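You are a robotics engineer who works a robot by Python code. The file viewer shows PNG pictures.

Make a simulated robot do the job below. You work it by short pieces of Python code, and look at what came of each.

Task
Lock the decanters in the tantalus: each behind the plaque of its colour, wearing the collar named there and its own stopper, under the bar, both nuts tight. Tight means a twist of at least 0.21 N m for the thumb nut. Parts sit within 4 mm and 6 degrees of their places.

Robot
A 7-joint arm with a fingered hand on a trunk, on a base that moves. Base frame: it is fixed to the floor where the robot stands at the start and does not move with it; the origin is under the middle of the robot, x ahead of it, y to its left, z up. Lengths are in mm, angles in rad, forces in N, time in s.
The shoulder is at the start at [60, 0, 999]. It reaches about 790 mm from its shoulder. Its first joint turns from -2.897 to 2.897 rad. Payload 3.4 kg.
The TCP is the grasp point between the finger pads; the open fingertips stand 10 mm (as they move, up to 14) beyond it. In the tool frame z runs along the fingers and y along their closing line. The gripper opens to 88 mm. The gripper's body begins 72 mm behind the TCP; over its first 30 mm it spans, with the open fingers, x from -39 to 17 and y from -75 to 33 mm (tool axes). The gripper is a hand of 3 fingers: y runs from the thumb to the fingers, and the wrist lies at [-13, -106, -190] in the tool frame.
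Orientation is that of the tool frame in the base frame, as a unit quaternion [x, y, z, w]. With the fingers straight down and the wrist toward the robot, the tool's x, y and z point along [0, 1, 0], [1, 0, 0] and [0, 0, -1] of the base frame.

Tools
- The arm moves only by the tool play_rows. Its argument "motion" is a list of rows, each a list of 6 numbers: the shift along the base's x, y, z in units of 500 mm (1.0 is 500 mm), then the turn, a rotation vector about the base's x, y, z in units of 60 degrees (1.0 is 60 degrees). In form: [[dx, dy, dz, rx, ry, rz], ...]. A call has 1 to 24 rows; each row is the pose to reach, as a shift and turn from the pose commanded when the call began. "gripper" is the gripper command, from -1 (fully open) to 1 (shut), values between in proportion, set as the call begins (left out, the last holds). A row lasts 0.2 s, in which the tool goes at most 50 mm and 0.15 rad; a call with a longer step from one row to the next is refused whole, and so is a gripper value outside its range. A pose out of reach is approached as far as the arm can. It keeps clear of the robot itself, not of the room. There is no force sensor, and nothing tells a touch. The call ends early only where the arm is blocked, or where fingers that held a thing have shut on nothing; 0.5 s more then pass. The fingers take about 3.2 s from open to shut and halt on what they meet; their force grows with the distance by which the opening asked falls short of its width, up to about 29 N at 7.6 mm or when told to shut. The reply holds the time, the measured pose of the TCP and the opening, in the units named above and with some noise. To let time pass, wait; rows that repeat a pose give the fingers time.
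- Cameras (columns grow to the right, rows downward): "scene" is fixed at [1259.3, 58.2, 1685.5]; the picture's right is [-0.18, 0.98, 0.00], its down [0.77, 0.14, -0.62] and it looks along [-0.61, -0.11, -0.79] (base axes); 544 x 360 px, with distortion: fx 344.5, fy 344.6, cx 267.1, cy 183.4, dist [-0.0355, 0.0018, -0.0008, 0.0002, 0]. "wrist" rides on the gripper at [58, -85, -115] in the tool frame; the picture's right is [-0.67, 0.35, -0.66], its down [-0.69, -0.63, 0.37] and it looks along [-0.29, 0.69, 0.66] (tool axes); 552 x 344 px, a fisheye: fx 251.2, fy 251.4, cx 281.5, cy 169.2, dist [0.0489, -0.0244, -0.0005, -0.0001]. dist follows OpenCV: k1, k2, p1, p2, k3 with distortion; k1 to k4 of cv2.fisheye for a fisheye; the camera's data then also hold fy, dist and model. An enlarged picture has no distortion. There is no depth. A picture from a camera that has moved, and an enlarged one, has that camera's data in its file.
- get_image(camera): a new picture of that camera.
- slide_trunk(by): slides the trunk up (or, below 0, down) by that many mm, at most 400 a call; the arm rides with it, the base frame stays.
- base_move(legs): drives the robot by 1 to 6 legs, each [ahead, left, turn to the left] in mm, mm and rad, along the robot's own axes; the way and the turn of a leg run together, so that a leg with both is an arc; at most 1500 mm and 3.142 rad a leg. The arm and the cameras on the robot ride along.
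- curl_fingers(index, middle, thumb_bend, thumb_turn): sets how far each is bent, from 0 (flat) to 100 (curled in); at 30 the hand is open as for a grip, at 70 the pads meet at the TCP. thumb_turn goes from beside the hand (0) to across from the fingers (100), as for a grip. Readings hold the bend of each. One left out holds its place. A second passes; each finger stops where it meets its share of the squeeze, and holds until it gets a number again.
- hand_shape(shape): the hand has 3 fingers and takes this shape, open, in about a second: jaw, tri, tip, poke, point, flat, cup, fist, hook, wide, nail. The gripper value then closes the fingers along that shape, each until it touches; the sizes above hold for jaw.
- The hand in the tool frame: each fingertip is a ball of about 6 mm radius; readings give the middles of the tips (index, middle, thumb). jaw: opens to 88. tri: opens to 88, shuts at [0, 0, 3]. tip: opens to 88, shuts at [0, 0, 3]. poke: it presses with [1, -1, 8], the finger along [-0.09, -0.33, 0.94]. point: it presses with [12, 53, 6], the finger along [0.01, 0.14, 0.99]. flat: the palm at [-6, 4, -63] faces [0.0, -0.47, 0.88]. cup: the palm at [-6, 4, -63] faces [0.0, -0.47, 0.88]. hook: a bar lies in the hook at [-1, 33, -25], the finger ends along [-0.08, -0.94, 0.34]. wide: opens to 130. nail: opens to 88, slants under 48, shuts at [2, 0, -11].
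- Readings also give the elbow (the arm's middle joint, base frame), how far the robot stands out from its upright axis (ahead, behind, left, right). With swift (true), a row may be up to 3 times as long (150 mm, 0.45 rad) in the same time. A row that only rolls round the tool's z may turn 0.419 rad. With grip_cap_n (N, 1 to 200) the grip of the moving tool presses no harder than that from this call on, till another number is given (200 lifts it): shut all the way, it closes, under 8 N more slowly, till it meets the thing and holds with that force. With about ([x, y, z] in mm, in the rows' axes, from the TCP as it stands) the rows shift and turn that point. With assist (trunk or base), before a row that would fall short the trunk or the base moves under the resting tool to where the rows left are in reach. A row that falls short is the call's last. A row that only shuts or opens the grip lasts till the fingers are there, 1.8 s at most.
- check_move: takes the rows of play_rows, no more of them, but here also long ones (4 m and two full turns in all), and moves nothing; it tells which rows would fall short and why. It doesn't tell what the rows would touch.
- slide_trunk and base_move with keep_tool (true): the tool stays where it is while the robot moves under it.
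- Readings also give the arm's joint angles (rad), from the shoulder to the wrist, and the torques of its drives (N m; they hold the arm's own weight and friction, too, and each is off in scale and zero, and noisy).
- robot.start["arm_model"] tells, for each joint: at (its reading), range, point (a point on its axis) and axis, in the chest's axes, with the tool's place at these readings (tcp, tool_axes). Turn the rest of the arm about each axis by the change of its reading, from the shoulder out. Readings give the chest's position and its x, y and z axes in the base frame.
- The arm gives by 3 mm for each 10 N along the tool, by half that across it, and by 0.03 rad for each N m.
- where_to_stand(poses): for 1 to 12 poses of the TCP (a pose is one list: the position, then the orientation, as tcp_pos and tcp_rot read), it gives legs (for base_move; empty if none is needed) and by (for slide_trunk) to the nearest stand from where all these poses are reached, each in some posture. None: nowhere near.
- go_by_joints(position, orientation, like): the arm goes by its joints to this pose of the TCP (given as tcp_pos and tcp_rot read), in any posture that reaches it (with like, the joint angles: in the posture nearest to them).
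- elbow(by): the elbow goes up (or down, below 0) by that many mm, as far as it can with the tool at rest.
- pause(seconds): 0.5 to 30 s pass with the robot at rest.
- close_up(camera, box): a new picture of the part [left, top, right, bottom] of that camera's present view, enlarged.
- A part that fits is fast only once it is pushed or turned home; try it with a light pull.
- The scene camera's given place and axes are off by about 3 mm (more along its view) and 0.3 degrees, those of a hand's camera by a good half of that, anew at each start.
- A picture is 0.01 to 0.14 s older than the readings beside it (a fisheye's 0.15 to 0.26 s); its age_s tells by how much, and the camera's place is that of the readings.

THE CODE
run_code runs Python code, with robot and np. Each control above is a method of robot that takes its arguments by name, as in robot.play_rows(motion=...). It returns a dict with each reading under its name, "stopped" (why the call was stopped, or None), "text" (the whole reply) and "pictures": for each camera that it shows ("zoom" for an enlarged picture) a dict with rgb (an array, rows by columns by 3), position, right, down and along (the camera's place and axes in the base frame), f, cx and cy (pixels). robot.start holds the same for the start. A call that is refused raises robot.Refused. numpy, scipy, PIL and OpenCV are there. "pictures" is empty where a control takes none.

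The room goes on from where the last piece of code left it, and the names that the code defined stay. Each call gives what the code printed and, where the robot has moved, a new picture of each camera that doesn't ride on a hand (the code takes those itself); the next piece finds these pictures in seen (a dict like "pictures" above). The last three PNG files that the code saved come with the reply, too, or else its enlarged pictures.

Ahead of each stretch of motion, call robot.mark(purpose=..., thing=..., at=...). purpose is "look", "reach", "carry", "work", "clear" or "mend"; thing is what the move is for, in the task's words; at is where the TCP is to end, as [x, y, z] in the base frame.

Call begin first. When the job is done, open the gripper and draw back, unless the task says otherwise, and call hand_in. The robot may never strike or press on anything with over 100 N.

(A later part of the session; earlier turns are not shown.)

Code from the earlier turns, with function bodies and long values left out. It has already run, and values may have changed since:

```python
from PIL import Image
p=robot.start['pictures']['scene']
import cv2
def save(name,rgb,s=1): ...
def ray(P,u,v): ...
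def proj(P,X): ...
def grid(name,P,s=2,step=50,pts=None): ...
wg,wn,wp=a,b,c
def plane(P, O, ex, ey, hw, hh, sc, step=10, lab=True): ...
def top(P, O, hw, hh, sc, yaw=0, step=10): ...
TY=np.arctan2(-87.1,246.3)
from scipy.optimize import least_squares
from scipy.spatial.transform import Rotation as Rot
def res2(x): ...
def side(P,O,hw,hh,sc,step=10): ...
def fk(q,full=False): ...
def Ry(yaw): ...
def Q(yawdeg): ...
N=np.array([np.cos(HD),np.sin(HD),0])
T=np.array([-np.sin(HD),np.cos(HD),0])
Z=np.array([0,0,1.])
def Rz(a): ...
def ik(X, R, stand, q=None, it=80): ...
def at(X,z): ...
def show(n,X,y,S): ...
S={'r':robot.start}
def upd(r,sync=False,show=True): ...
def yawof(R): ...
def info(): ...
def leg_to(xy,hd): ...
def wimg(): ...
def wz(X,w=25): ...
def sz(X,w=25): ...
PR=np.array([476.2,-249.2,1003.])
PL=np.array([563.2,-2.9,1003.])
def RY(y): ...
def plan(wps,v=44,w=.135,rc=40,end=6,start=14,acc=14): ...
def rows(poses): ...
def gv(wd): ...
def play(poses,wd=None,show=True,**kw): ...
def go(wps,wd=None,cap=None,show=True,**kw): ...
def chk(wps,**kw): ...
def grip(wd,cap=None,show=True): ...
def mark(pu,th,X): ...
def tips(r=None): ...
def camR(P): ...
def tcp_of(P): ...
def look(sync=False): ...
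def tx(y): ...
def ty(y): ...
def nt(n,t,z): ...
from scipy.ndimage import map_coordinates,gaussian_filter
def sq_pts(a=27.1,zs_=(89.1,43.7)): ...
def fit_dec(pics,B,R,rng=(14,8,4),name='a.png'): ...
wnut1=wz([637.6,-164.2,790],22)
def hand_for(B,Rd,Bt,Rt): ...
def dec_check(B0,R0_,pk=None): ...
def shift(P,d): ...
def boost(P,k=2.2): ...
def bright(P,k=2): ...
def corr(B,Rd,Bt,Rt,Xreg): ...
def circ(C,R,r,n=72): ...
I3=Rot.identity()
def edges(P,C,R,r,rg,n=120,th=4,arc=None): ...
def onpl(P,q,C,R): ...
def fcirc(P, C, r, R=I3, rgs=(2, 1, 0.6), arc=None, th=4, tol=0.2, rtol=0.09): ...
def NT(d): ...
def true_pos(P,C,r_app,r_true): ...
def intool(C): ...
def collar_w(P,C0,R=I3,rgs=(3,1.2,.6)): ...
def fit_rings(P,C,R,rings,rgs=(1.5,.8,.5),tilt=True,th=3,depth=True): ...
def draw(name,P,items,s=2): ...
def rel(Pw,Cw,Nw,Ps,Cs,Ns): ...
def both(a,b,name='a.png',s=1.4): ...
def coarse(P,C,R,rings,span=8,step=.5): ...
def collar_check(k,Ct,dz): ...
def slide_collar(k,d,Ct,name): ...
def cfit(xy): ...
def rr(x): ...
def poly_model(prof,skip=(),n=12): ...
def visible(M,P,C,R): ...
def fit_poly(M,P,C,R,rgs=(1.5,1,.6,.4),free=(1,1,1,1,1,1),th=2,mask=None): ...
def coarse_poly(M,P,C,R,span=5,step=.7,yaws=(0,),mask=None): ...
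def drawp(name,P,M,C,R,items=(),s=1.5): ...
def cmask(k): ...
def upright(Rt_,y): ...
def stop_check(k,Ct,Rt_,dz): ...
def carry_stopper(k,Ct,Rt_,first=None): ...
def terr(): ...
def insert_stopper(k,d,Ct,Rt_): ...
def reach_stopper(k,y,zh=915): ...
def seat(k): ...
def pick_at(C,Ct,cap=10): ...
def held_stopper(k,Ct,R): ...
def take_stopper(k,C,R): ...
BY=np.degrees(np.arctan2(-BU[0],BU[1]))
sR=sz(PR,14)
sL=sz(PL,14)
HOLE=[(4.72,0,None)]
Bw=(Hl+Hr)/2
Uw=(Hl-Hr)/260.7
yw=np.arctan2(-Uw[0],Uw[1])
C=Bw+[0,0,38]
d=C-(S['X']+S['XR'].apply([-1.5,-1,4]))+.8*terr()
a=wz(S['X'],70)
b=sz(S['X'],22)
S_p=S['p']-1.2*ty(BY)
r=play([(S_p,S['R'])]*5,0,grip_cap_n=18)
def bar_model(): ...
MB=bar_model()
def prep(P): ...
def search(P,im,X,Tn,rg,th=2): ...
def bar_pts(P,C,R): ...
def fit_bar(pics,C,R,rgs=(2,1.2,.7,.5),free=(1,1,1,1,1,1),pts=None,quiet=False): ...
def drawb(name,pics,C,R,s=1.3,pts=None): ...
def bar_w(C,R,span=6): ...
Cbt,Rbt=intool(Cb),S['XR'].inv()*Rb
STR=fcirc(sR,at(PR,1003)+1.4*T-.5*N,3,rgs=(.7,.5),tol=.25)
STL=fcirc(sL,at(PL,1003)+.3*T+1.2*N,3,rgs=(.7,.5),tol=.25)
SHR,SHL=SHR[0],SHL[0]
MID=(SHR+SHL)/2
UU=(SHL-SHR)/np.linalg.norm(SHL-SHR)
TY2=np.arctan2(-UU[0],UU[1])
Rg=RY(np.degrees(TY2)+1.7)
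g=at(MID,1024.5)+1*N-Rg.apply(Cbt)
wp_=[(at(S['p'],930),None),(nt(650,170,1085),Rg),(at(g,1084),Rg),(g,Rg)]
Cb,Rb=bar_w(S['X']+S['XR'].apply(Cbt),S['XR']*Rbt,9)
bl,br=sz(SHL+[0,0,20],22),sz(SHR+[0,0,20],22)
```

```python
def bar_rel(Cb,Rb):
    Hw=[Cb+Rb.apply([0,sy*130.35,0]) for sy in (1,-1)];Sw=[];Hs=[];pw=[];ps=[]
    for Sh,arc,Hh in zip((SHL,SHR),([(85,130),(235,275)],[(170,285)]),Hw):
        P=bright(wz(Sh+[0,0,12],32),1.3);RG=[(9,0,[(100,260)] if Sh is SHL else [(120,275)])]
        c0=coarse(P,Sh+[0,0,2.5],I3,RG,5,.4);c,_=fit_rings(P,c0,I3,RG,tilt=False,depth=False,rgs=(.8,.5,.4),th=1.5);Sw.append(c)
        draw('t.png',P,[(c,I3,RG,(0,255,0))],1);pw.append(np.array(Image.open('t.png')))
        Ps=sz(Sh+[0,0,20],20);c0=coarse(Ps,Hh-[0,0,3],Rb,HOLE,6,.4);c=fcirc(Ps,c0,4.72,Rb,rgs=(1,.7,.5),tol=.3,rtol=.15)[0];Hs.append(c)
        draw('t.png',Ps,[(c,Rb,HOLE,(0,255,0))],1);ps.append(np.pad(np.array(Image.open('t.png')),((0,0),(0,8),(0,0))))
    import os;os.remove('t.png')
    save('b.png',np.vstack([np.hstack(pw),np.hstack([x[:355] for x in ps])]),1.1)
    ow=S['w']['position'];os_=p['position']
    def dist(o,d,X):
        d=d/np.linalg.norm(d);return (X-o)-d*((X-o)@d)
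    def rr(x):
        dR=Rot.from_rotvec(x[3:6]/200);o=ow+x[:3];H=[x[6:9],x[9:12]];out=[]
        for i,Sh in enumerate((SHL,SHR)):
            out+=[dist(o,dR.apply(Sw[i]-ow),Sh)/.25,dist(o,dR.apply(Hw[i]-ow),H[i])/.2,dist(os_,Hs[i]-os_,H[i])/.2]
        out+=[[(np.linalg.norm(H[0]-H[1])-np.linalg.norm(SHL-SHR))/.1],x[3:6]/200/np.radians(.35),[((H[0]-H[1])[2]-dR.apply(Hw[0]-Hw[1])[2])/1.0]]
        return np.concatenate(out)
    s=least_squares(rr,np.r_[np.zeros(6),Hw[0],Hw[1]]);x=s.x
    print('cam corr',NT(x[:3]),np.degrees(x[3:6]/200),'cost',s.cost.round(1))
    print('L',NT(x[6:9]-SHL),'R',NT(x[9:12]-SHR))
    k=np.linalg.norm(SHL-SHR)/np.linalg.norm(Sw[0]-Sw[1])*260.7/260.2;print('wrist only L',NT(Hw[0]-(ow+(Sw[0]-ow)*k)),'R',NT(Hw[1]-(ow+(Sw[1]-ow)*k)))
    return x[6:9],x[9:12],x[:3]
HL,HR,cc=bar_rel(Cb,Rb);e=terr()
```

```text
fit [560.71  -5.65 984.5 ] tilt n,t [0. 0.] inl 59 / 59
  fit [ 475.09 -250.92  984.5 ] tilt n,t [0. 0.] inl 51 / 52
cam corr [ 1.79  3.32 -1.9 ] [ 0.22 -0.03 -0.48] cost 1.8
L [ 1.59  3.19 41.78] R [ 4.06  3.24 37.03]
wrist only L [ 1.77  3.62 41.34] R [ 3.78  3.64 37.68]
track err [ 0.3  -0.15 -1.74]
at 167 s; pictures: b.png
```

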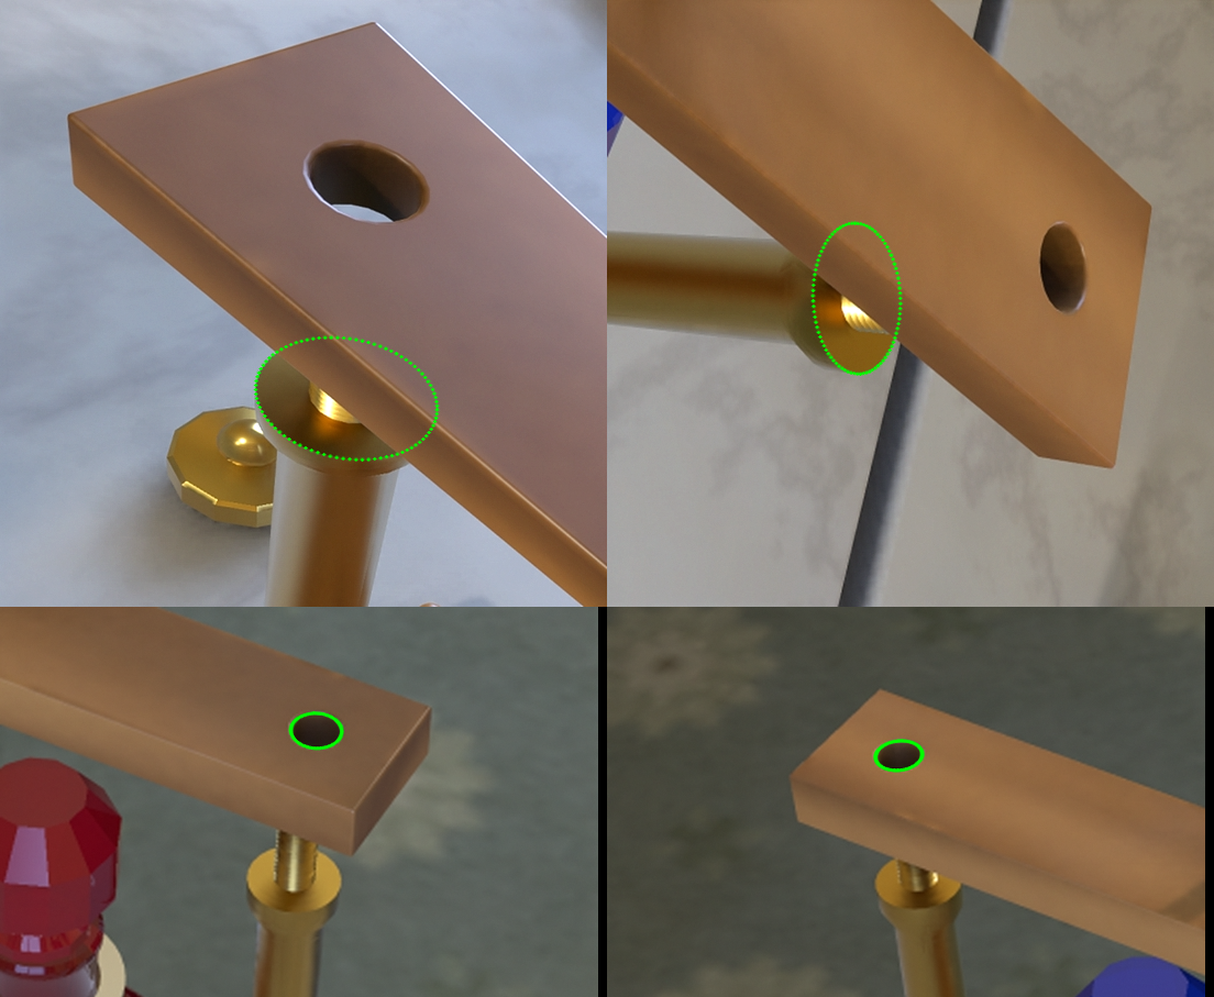

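```python
def bar_target(HL,HR,cc,z,e,kz=.7):
    u=(HL-HR)/np.linalg.norm(HL-HR);dR=Rot.from_rotvec(np.cross(u,UU)*.95);M=(HL+HR)/2;X=S['X']+cc
    return S['p']+(MID+[0,0,z]+dR.apply(X-M))-X+kz*e,dR*S['R']
Cbt,Rbt=intool(Cb),S['XR'].inv()*Rb
g,Rg=bar_target(HL,HR,cc,34.5,e);print(NT(g-S['p']))
go([(g,Rg)],start=3,end=1.5,acc=1.5)
look();Cb,Rb=bar_w(S['X']+S['XR'].apply(Cbt),S['XR']*Rbt,3);print(intool(Cb))
HL,HR,cc=bar_rel(Cb,Rb);e=terr()
```

```text
[-2.62 -2.68 -6.1 ]
cmd [ 519.39 -128.91 1056.2 ] t 168.1 stop None tcp [519.0, -129.3, 1055.3] yaw -18.6 zax [-0.005, -0.011] w 12.0 q [0.328, -0.075, -0.766, 1.782, 0.567, 1.157, -1.292] chest [327.1, 246.2, 998.7]
cam tcp [ 518.04 -127.99 1055.37] yaw -18.51 zax [-0.0058, -0.0124] | cam-cmd [-1.35  0.91 -0.83] read-cam [ 0.96 -1.31 -0.07]
  bar [ 517.19 -126.51 1017.41] yaw -19.45 left end up -0.14 far side up 0.58 inl 159 / 170
[ 1.65 -1.22 37.94]
  fit [560.06  -4.8  984.5 ] tilt n,t [0. 0.] inl 34 / 39
  fit [ 474.24 -243.86  984.5 ] tilt n,t [0. 0.] inl 25 / 31
cam corr [3.44 2.28 0.72] [ 0.06  0.38 -0.18] cost 40.0
L [-0.54  0.01 34.91] R [ 0.27  0.04 35.46]
wrist only L [-2.11 -0.59 37.46] R [-0.77 -0.61 38.09]
track err [-0.81 -0.04 -1.37]
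at 168 s; pictures: scene, a.png, b.png
```

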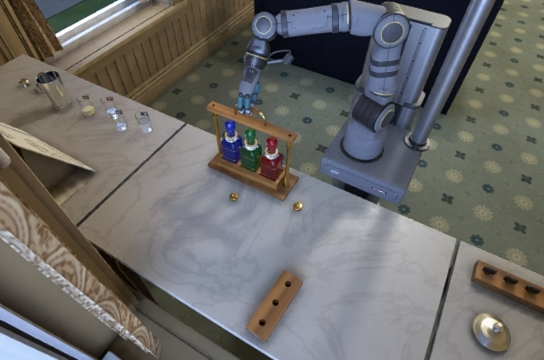

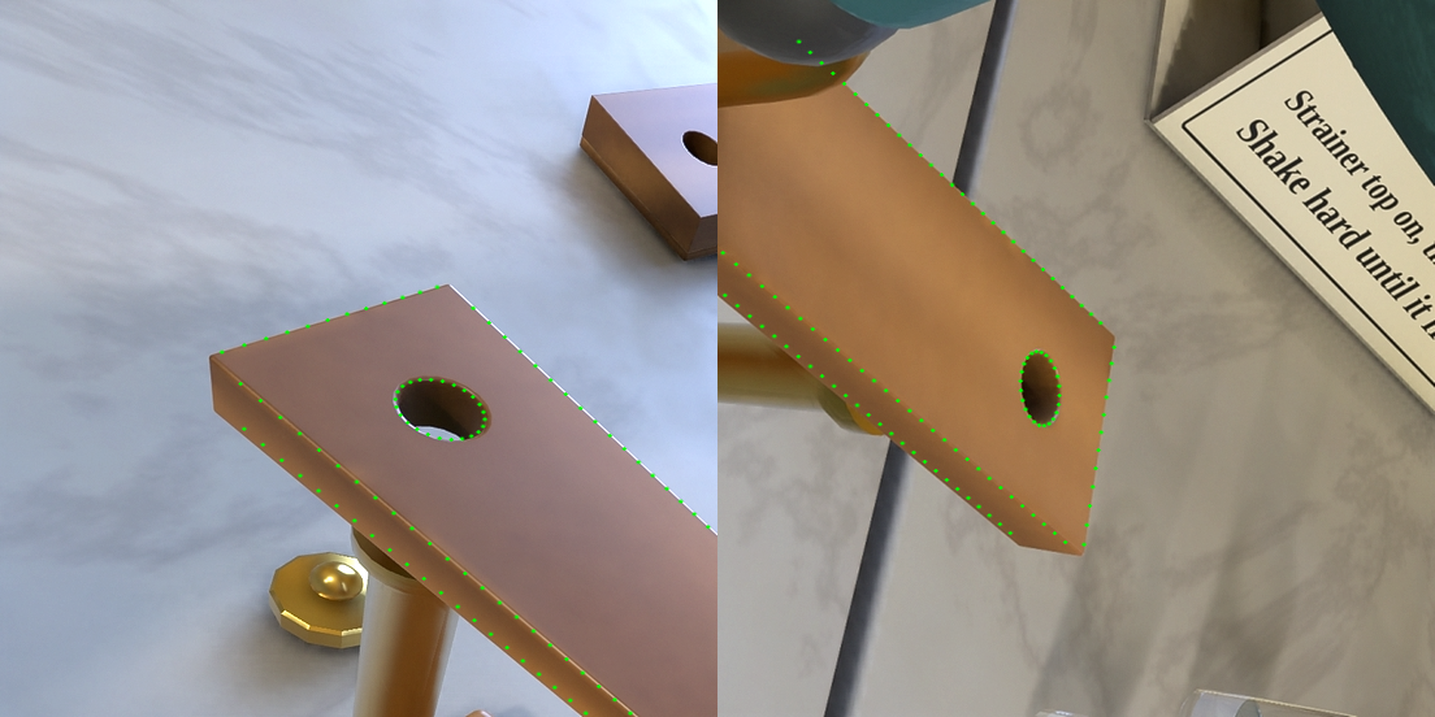

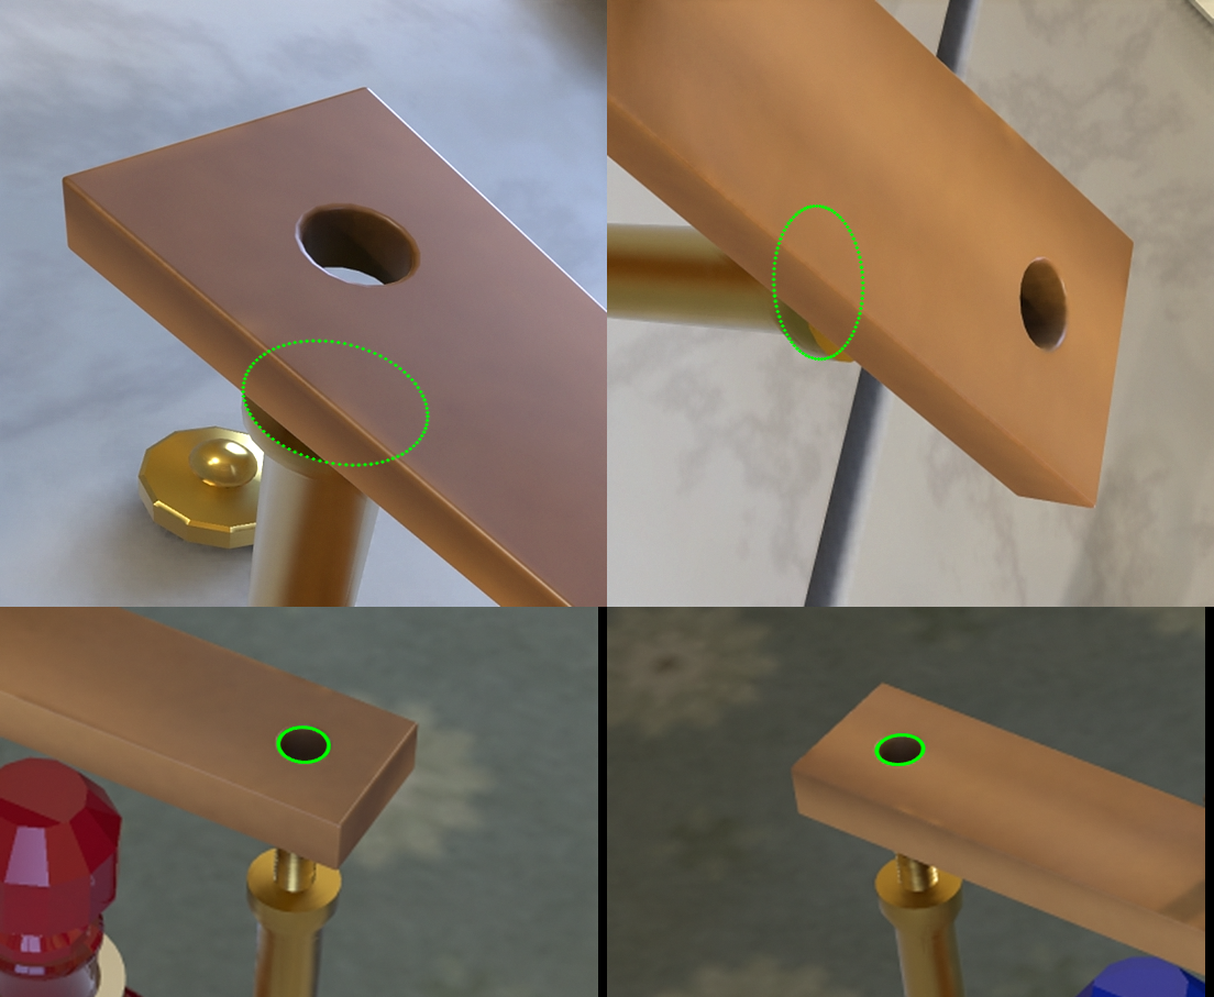

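```python
def post_lat(P,Sh,zs_=np.linspace(935,968,14),r=6.5):
    # lateral offset of the post's silhouette middle from Sh, and the lateral direction
    d=at(Sh-P['position'],0);d/=np.linalg.norm(d);l=np.array([-d[1],d[0],0]);im=prep(P);off=0
    for rg in (5,1.5,.8):
        o=[]
        for sg in (1,-1):
            X=np.array([at(Sh,z)+l*(off+sg*r) for z in zs_]);ok,U,n,mm=search(P,im,X,np.tile(Z,(len(X),1)),rg,3)
            v=[]
            for u in U[ok]:
                oo,dd=ray(P,*u);v.append((oo+dd*((Sh-oo)@d)/(dd@d)-Sh)@l)
            o.append(np.median(v))
        off=(o[0]+o[1])/2
    return off,l,(o[0]-o[1])/2
for Sh,sy in ((SHL,1),(SHR,-1)):
    Hh=Cb+Rb.apply([0,sy*130.35,0]);P=bright(wz(at(Sh,960),40),1.3)
    off,l,r=post_lat(P,Sh-2.2*N-3*T);lw=(Hh-(Sh-2.2*N-3*T))@l-off
    Ps=sz(Sh+[0,0,20],20);c=fcirc(Ps,coarse(Ps,Sh+[0,0,33.7],Rb,HOLE,4,.4),4.72,Rb,rgs=(1,.7,.5),tol=.3,rtol=.15)[0]
    d=at(Sh-p['position'],0);d/=np.linalg.norm(d);ls=np.array([-d[1],d[0],0])
    xy=np.linalg.solve(np.array([l[:2],ls[:2]]),[lw,(c-Sh)@ls])
    print(sy,'r',round(r,2),'wrist lateral',round(lw,2),NT(l),'scene at z 33.7',NT(c-Sh),'two laterals',NT(at(xy,0)))
```

```text
1 r 6.55 wrist lateral 0.9 [-0.64  0.77  0.  ] scene at z 33.7 [-1.6  -0.72 33.7 ] two laterals [-3.04 -1.38  0.  ]
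-1 r 6.42 wrist lateral -0.63 [0.91 0.41 0.  ] scene at z 33.7 [-0.65 -0.19 33.7 ] two laterals [-0.62 -0.16  0.  ]
at 168 s; pictures: 374_zoom.png, 375_zoom.png, 376_zoom.png
```

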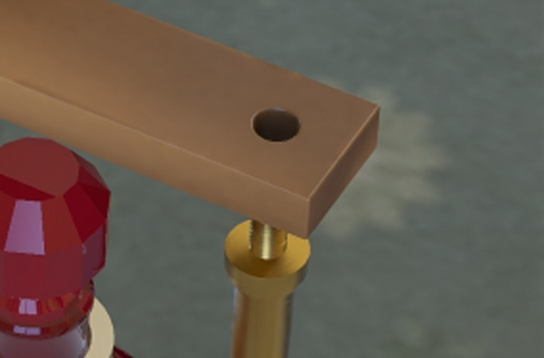

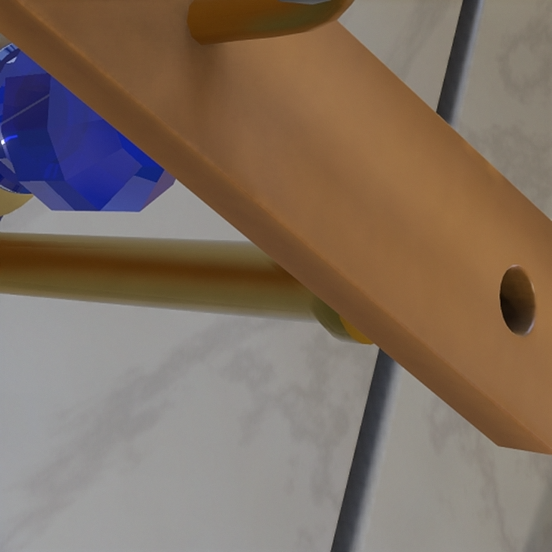

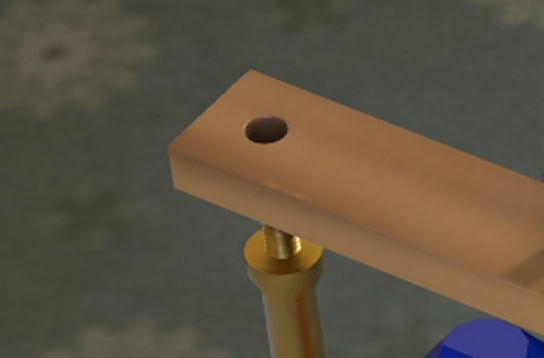

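```python
Rg=Rot.from_rotvec([0,0,np.radians(-.2)])*S['R'];g=S['p']+.75*N+.3*T
print(S['r']['joint torques'])
play([(g-[0,0,z],Rg) for z in (.8,2,4,6.5,9.5)]);print(S['r']['joint torques'])
look();Cb,Rb=bar_w(S['X']+S['XR'].apply(Cbt),S['XR']*Rbt,6);print(intool(Cb));terr()
def holes_scene(z):
    ims=[]
    for Sh in (SHL,SHR):
        Ps=sz(Sh+[0,0,15],20);ims.append(Ps['rgb'][:355])
        try: c=fcirc(Ps,coarse(Ps,Sh+[0,0,z],I3,HOLE,6,.4),4.72,I3,rgs=(1,.7,.5),tol=.3,rtol=.15)[0];print(NT(c-Sh))
        except Exception as ex: print(ex)
    save('b.png',np.hstack(ims),1.3)
holes_scene(25)
```

```text
[-0.38, -3.07, 0.39, -4.2, 0.57, 0.02, 0.0]
cmd [ 520.2  -128.88 1046.7 ] t 169.4 stop None tcp [520.6, -128.3, 1047.4] yaw -18.6 zax [-0.003, -0.012] w 12.0 q [0.33, -0.072, -0.768, 1.81, 0.578, 1.134, -1.311] chest [327.1, 246.2, 998.7]
[-0.61, -3.63, 0.93, -3.82, 0.44, -0.07, 0.01]
cam tcp [ 518.53 -128.28 1047.12] yaw -18.60 zax [-0.0048, -0.0124] | cam-cmd [-1.67  0.6   0.42] read-cam [ 2.07 -0.02  0.28]
  bar [ 517.56 -127.16 1009.32] yaw -19.41 left end up -0.01 far side up 0.37 inl 168 / 176
[ 1.25 -1.25 37.79]
track err [-0.63  0.5   0.09]
[-0.59 -0.4  25.  ]
[ 0.5   0.59 25.  ]
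at 169 s; pictures: scene, a.png, b.png
```

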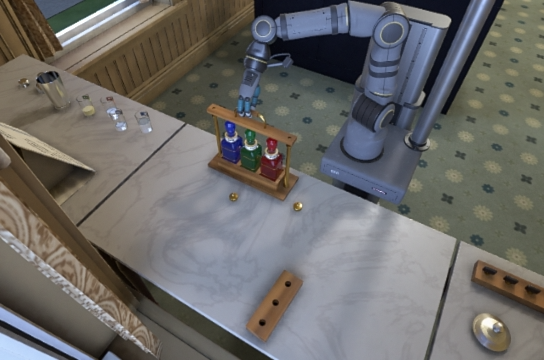

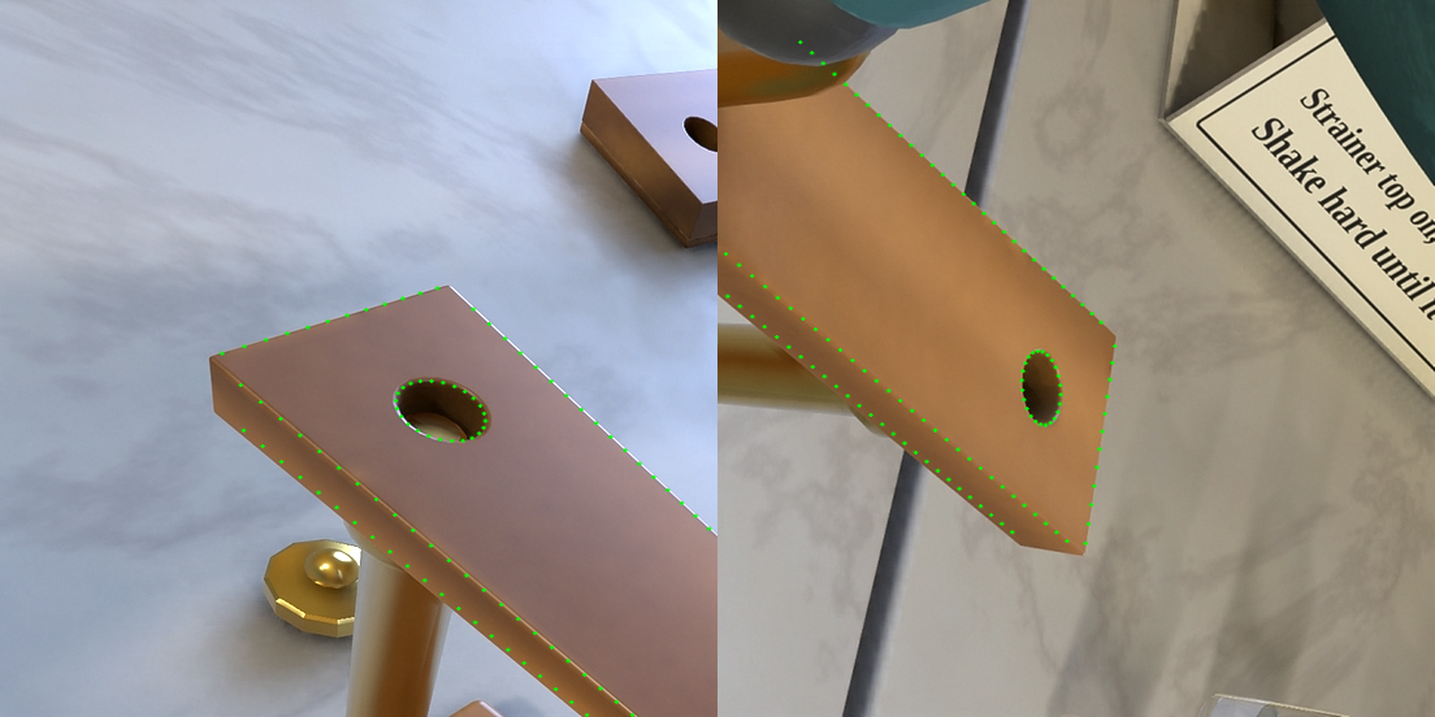

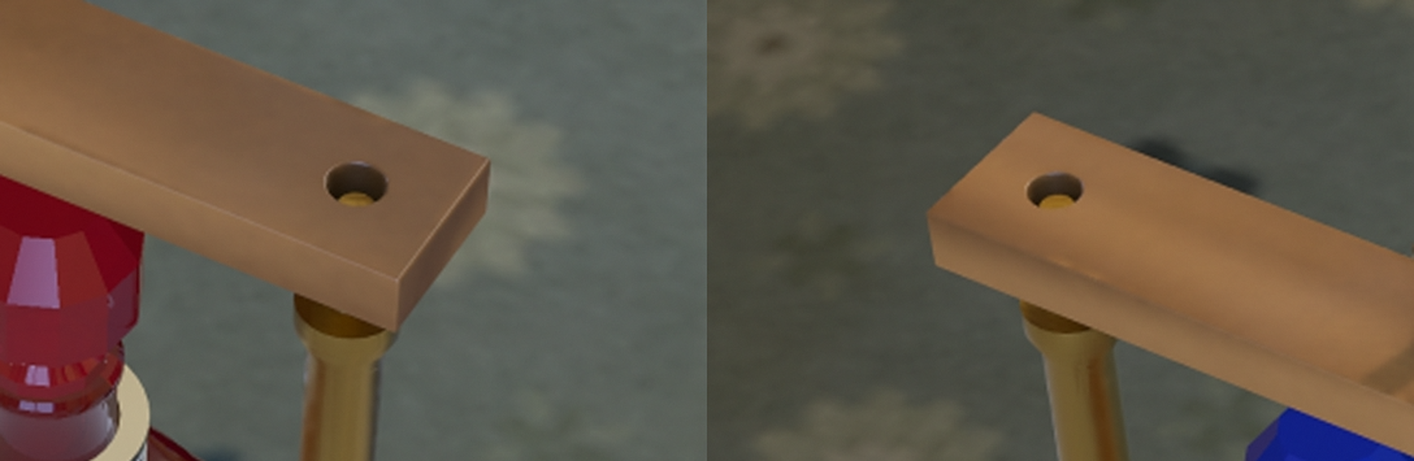

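```python
g=S['p'].copy()
play([(g-[0,0,z],S['R']) for z in (3,7,11,14,15.8)]);print(S['r']['joint torques'])
look();terr();holes_scene(10)
NUT={'R':np.array([637.6,-164.2,800.]),'L':np.array([638.8,43.9,800.])}
sn1=sz(NUT['R']-[0,0,8],12);sn2=sz(NUT['L']-[0,0,8],12)
save('a.png',np.hstack([side(sn1,at(NUT['R'],790),22,30,10,5),side(sn2,at(NUT['L'],790),22,30,10,5),side(wn,at(NUT['R'],790),22,30,10,5)]))
save('c.png',np.hstack([top(P,at(X,792),22,22,10,0,5) for P,X in ((sn1,NUT['R']),(sn2,NUT['L']),(wnut1,NUT['R']))]))
```

```text
cmd [ 520.2  -128.88 1030.9 ] t 171.1 stop None tcp [518.4, -129.4, 1031.2] yaw -18.6 zax [-0.003, -0.012] w 6.2 q [0.332, -0.061, -0.773, 1.852, 0.6, 1.098, -1.351] chest [327.1, 246.2, 998.7]
[-0.62, -3.6, 0.73, -3.94, 0.52, 0.01, 0.05]
cam tcp [ 518.49 -128.72 1030.49] yaw -18.59 zax [-0.0052, -0.0146] | cam-cmd [-1.7   0.15 -0.42] read-cam [-0.09 -0.68  0.71]
track err [-1.61 -0.73 -0.49]
[ 5.58 -2.35 10.  ]
[-6.01 -6.54 10.  ]
at 171 s; pictures: scene, b.png, a.png, c.png
```

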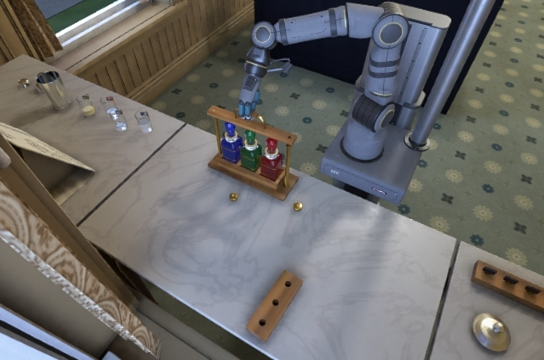

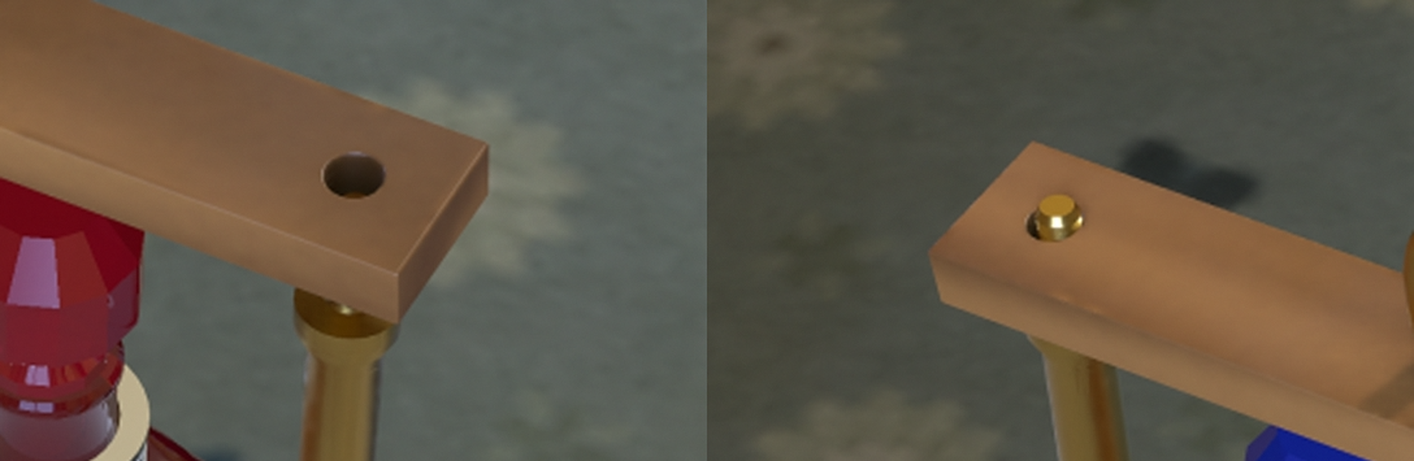

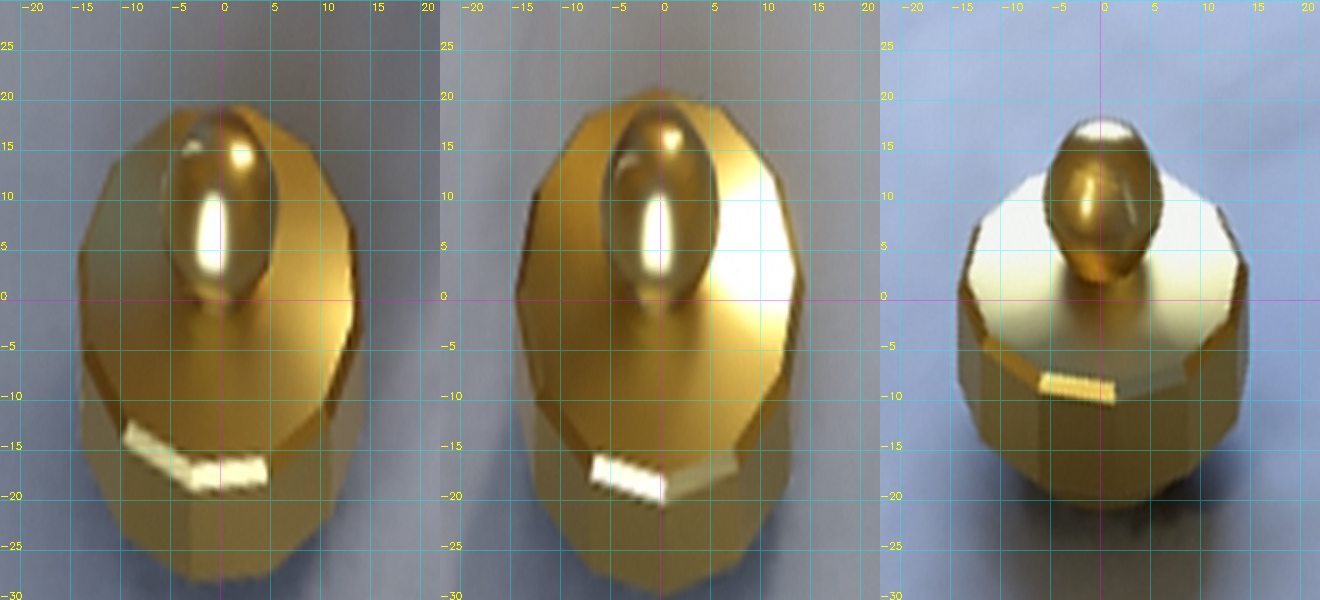

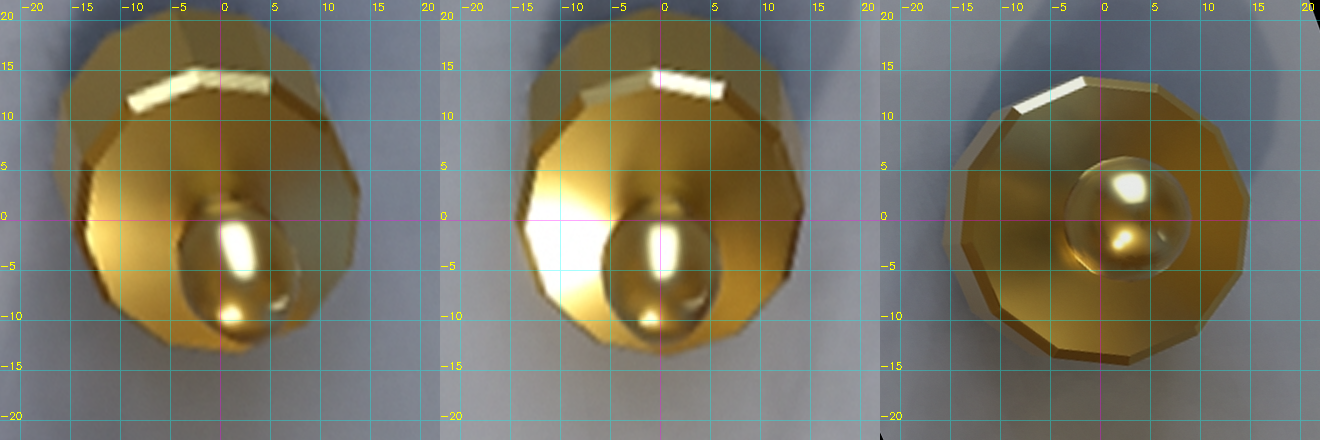

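```python
print(S['r']['fingertips'],S['r']['bend'])
Cb,Rb=bar_w(S['X']+S['XR'].apply(Cbt-[0,0,12]),Rot.from_rotvec(N*np.radians(2))*S['XR']*Rbt,8);print(intool(Cb))
grid('b.png',bright(wz(S['X'],80),1.3),1.7);grid('c.png',sz(S['X']-[0,0,10],30))
```

```text
[[4.8, 4.8, 1.4], [-9.2, 2.5, 0.5], [0.4, -1.4, -1.6]] [71.0, 72.0, 68.0, 100.0]
  bar [ 519.18 -127.16 1006.44] yaw -19.29 left end up 1.73 far side up -3.25 inl 142 / 160
[ 2.07  0.16 24.02]
at 171 s; pictures: a.png, b.png, c.png
```

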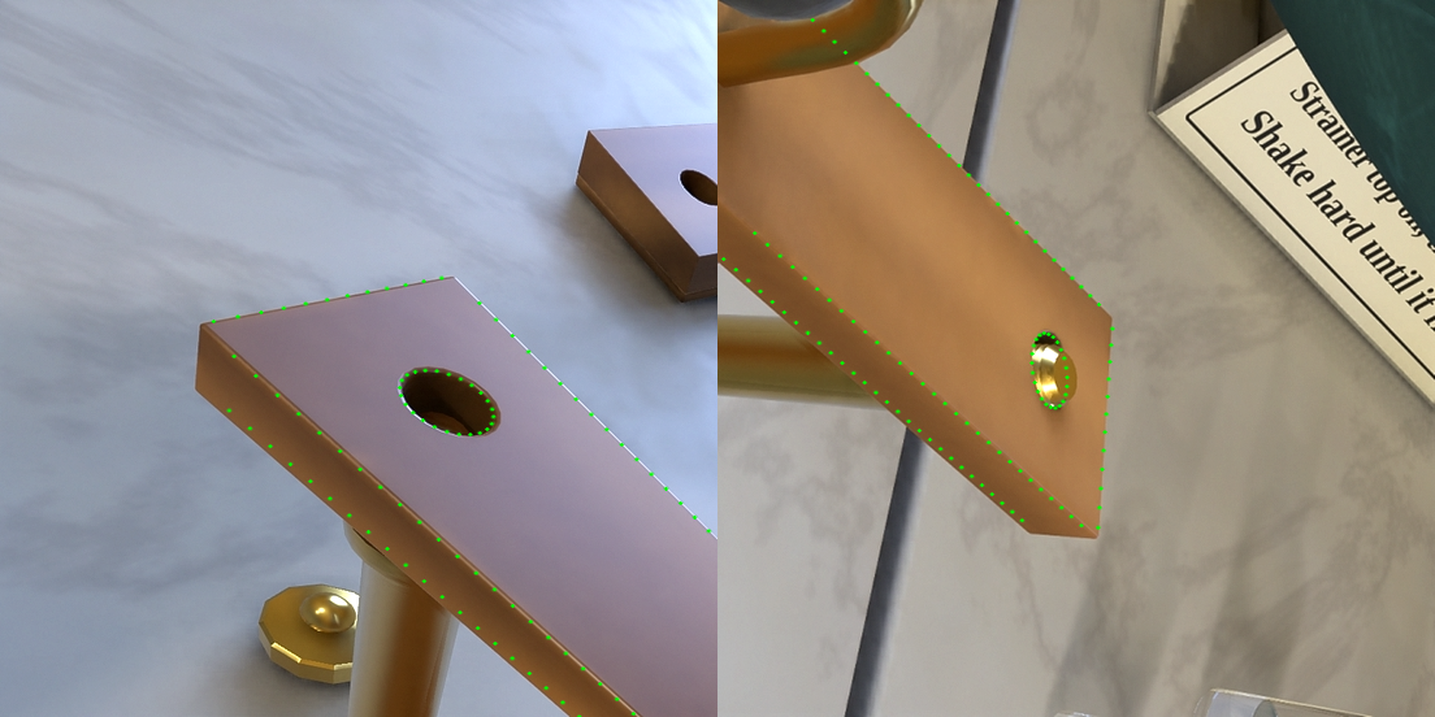

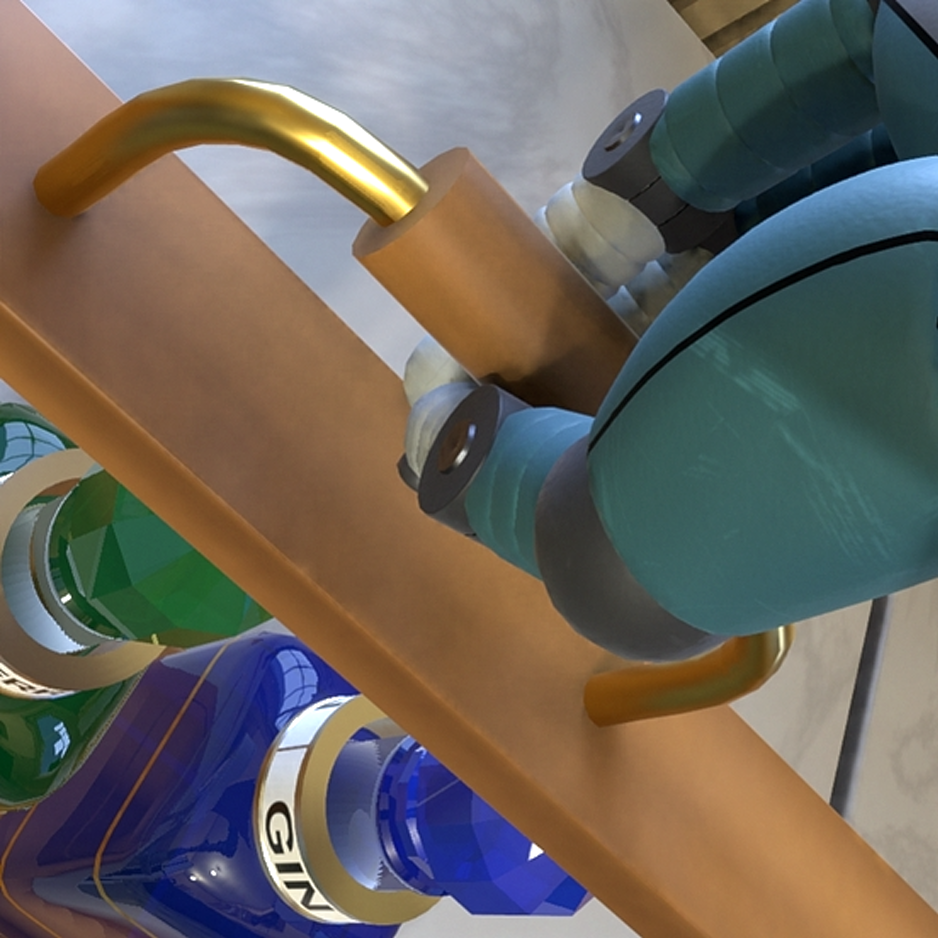

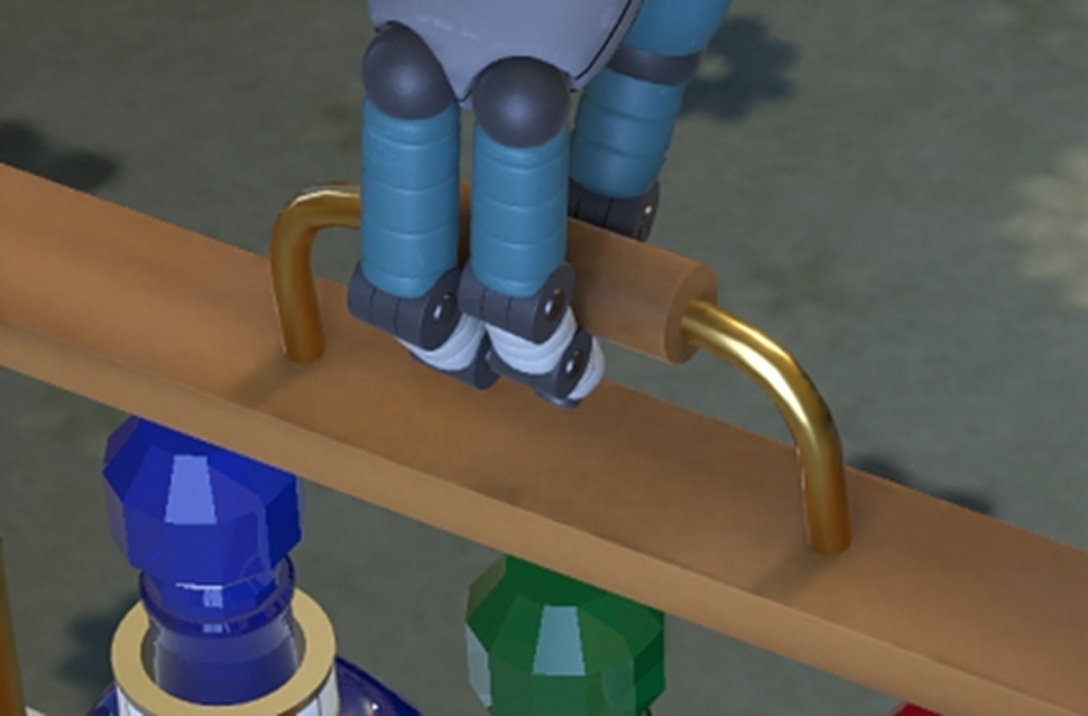

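```python
g=S['p']-1.0*N
mark('carry','bar',g-[0,0,12])
play([(g-[0,0,z],S['R']) for z in (1.5,4,7,10,12)]);print(S['r']['joint torques'],S['r']['fingertips'])
look();terr();holes_scene(10)
grid('c.png',sz(S['X']-[0,0,10],30))
```

```text
cmd [ 519.25 -128.54 1018.9 ] t 172.5 stop None tcp [518.8, -129.2, 1020.2] yaw -18.5 zax [-0.007, -0.015] w 2.3 q [0.333, -0.052, -0.777, 1.88, 0.62, 1.073, -1.381] chest [327.1, 246.4, 998.7]
[-0.35, -2.87, 0.07, -3.96, 0.47, -0.08, -0.02] [[4.0, 4.9, 1.9], [-9.8, 0.2, 0.6], [-0.3, -2.5, -0.2]]
cam tcp [ 517.75 -129.95 1020.97] yaw -18.65 zax [-0.0039, -0.0134] | cam-cmd [-1.51 -1.41  2.07] read-cam [ 1.05  0.75 -0.77]
track err [-0.54 -1.1   1.11]
[-2.98 -2.79 10.  ]
[-1.14 -2.53 10.  ]
at 173 s; pictures: scene, b.png, c.png
```

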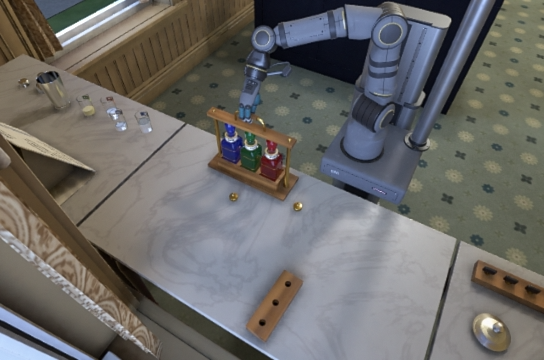

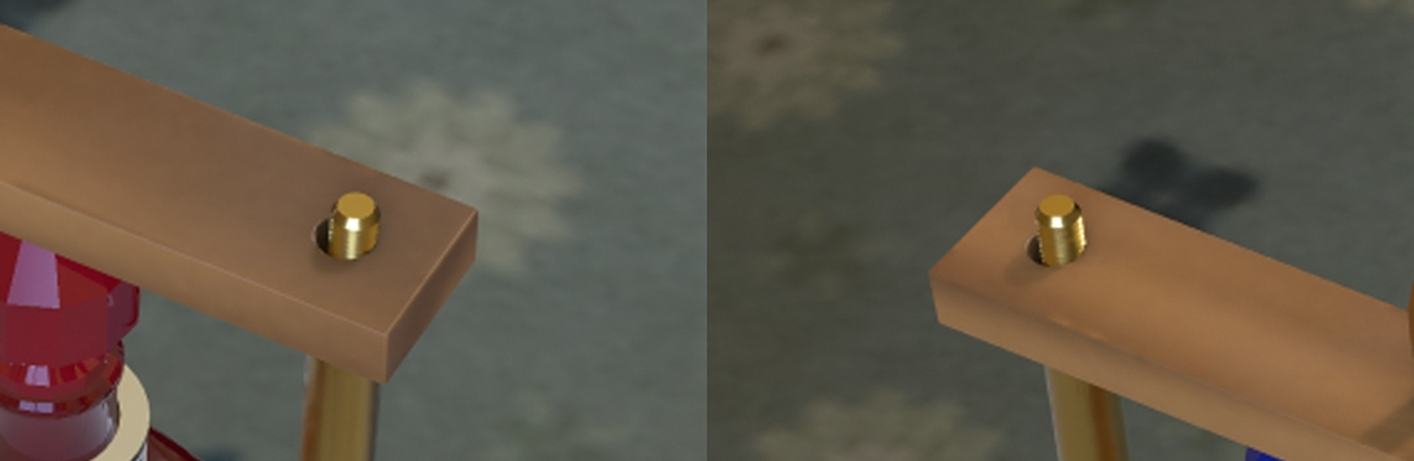

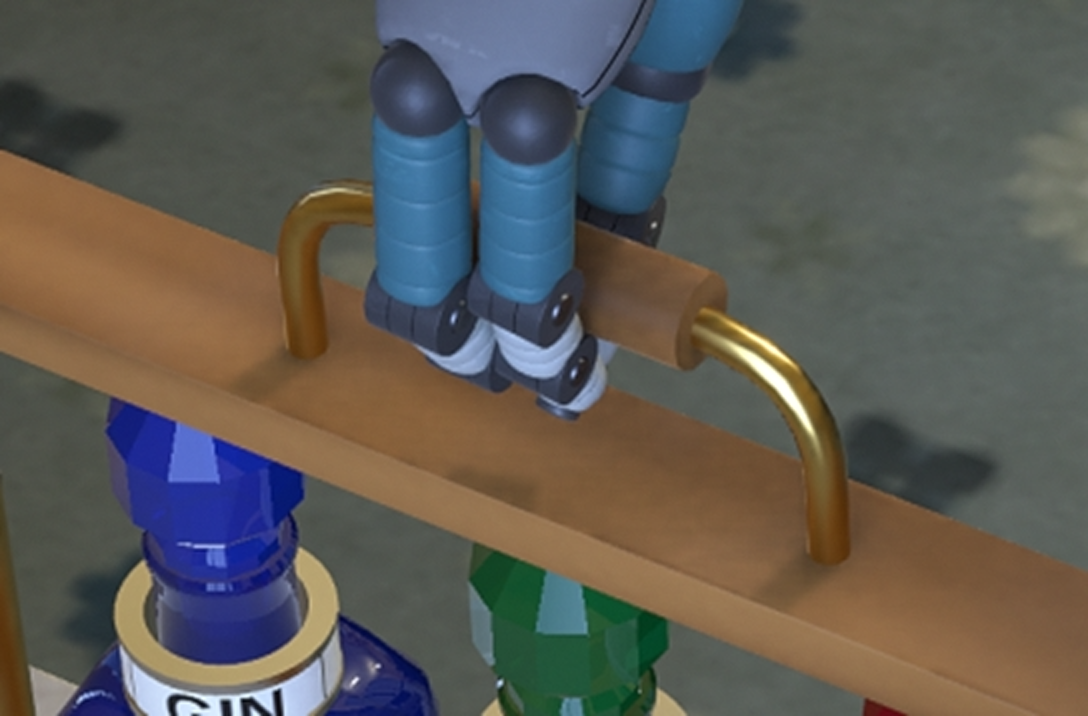

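```python
mark('clear','bar',at(S['p'],1070))
g=S['p']+.8*T
r=play([(g-[0,0,z],S['R']) for z in (.8,1.6,2.2,2.5,2.5,2.5)],46);print(r['fingertips'])
look();holes_scene(10)
Cb,Rb=bar_w(at(MID,994.5)-2.2*N-3*T,Rot.from_rotvec([0,0,TY]),2)
grid('c.png',sz(S['X']-[0,0,10],30))
g=NUT['L']+1.3*tx(-102)+2*ty(-102)
wp_=[(at(S['p'],1075),-19.5),(nt(600,260,1060),-75),(at(g,900),-102),(at(g,822),-102)]
chk(wp_+[(at(g,790),-102)],rc=[20,60,35,1])
```

```text
cmd [ 519.52 -127.79 1016.4 ] t 174.2 stop None tcp [519.2, -129.1, 1017.1] yaw -18.5 zax [-0.007, -0.015] w 44.5 q [0.332, -0.054, -0.775, 1.89, 0.62, 1.065, -1.384] chest [327.1, 246.3, 998.7]
[[4.3, 28.2, 2.8], [-8.5, 28.6, 2.8], [-0.8, -29.5, 3.2]]
cam tcp [ 519.5  -129.23 1018.2 ] yaw -18.54 zax [-0.0048, -0.0132] | cam-cmd [-0.03 -1.44  1.8 ] read-cam [-0.3   0.13 -1.1 ]
[-1.41 -1.73 10.  ]
[-1.24 -2.39 10.  ]
  bar [ 519.65 -129.42  996.64] yaw -19.35 left end up -0.40 far side up 0.53 inl 130 / 159
18 rows: every row is in reach
fingertips at the last pose, as now bent (base frame): [[638.0, 12.0, 787.0], [625.0, 14.0, 787.0], [646.0, 69.0, 787.0]]
at 174 s; pictures: scene, b.png, a.png, c.png
```

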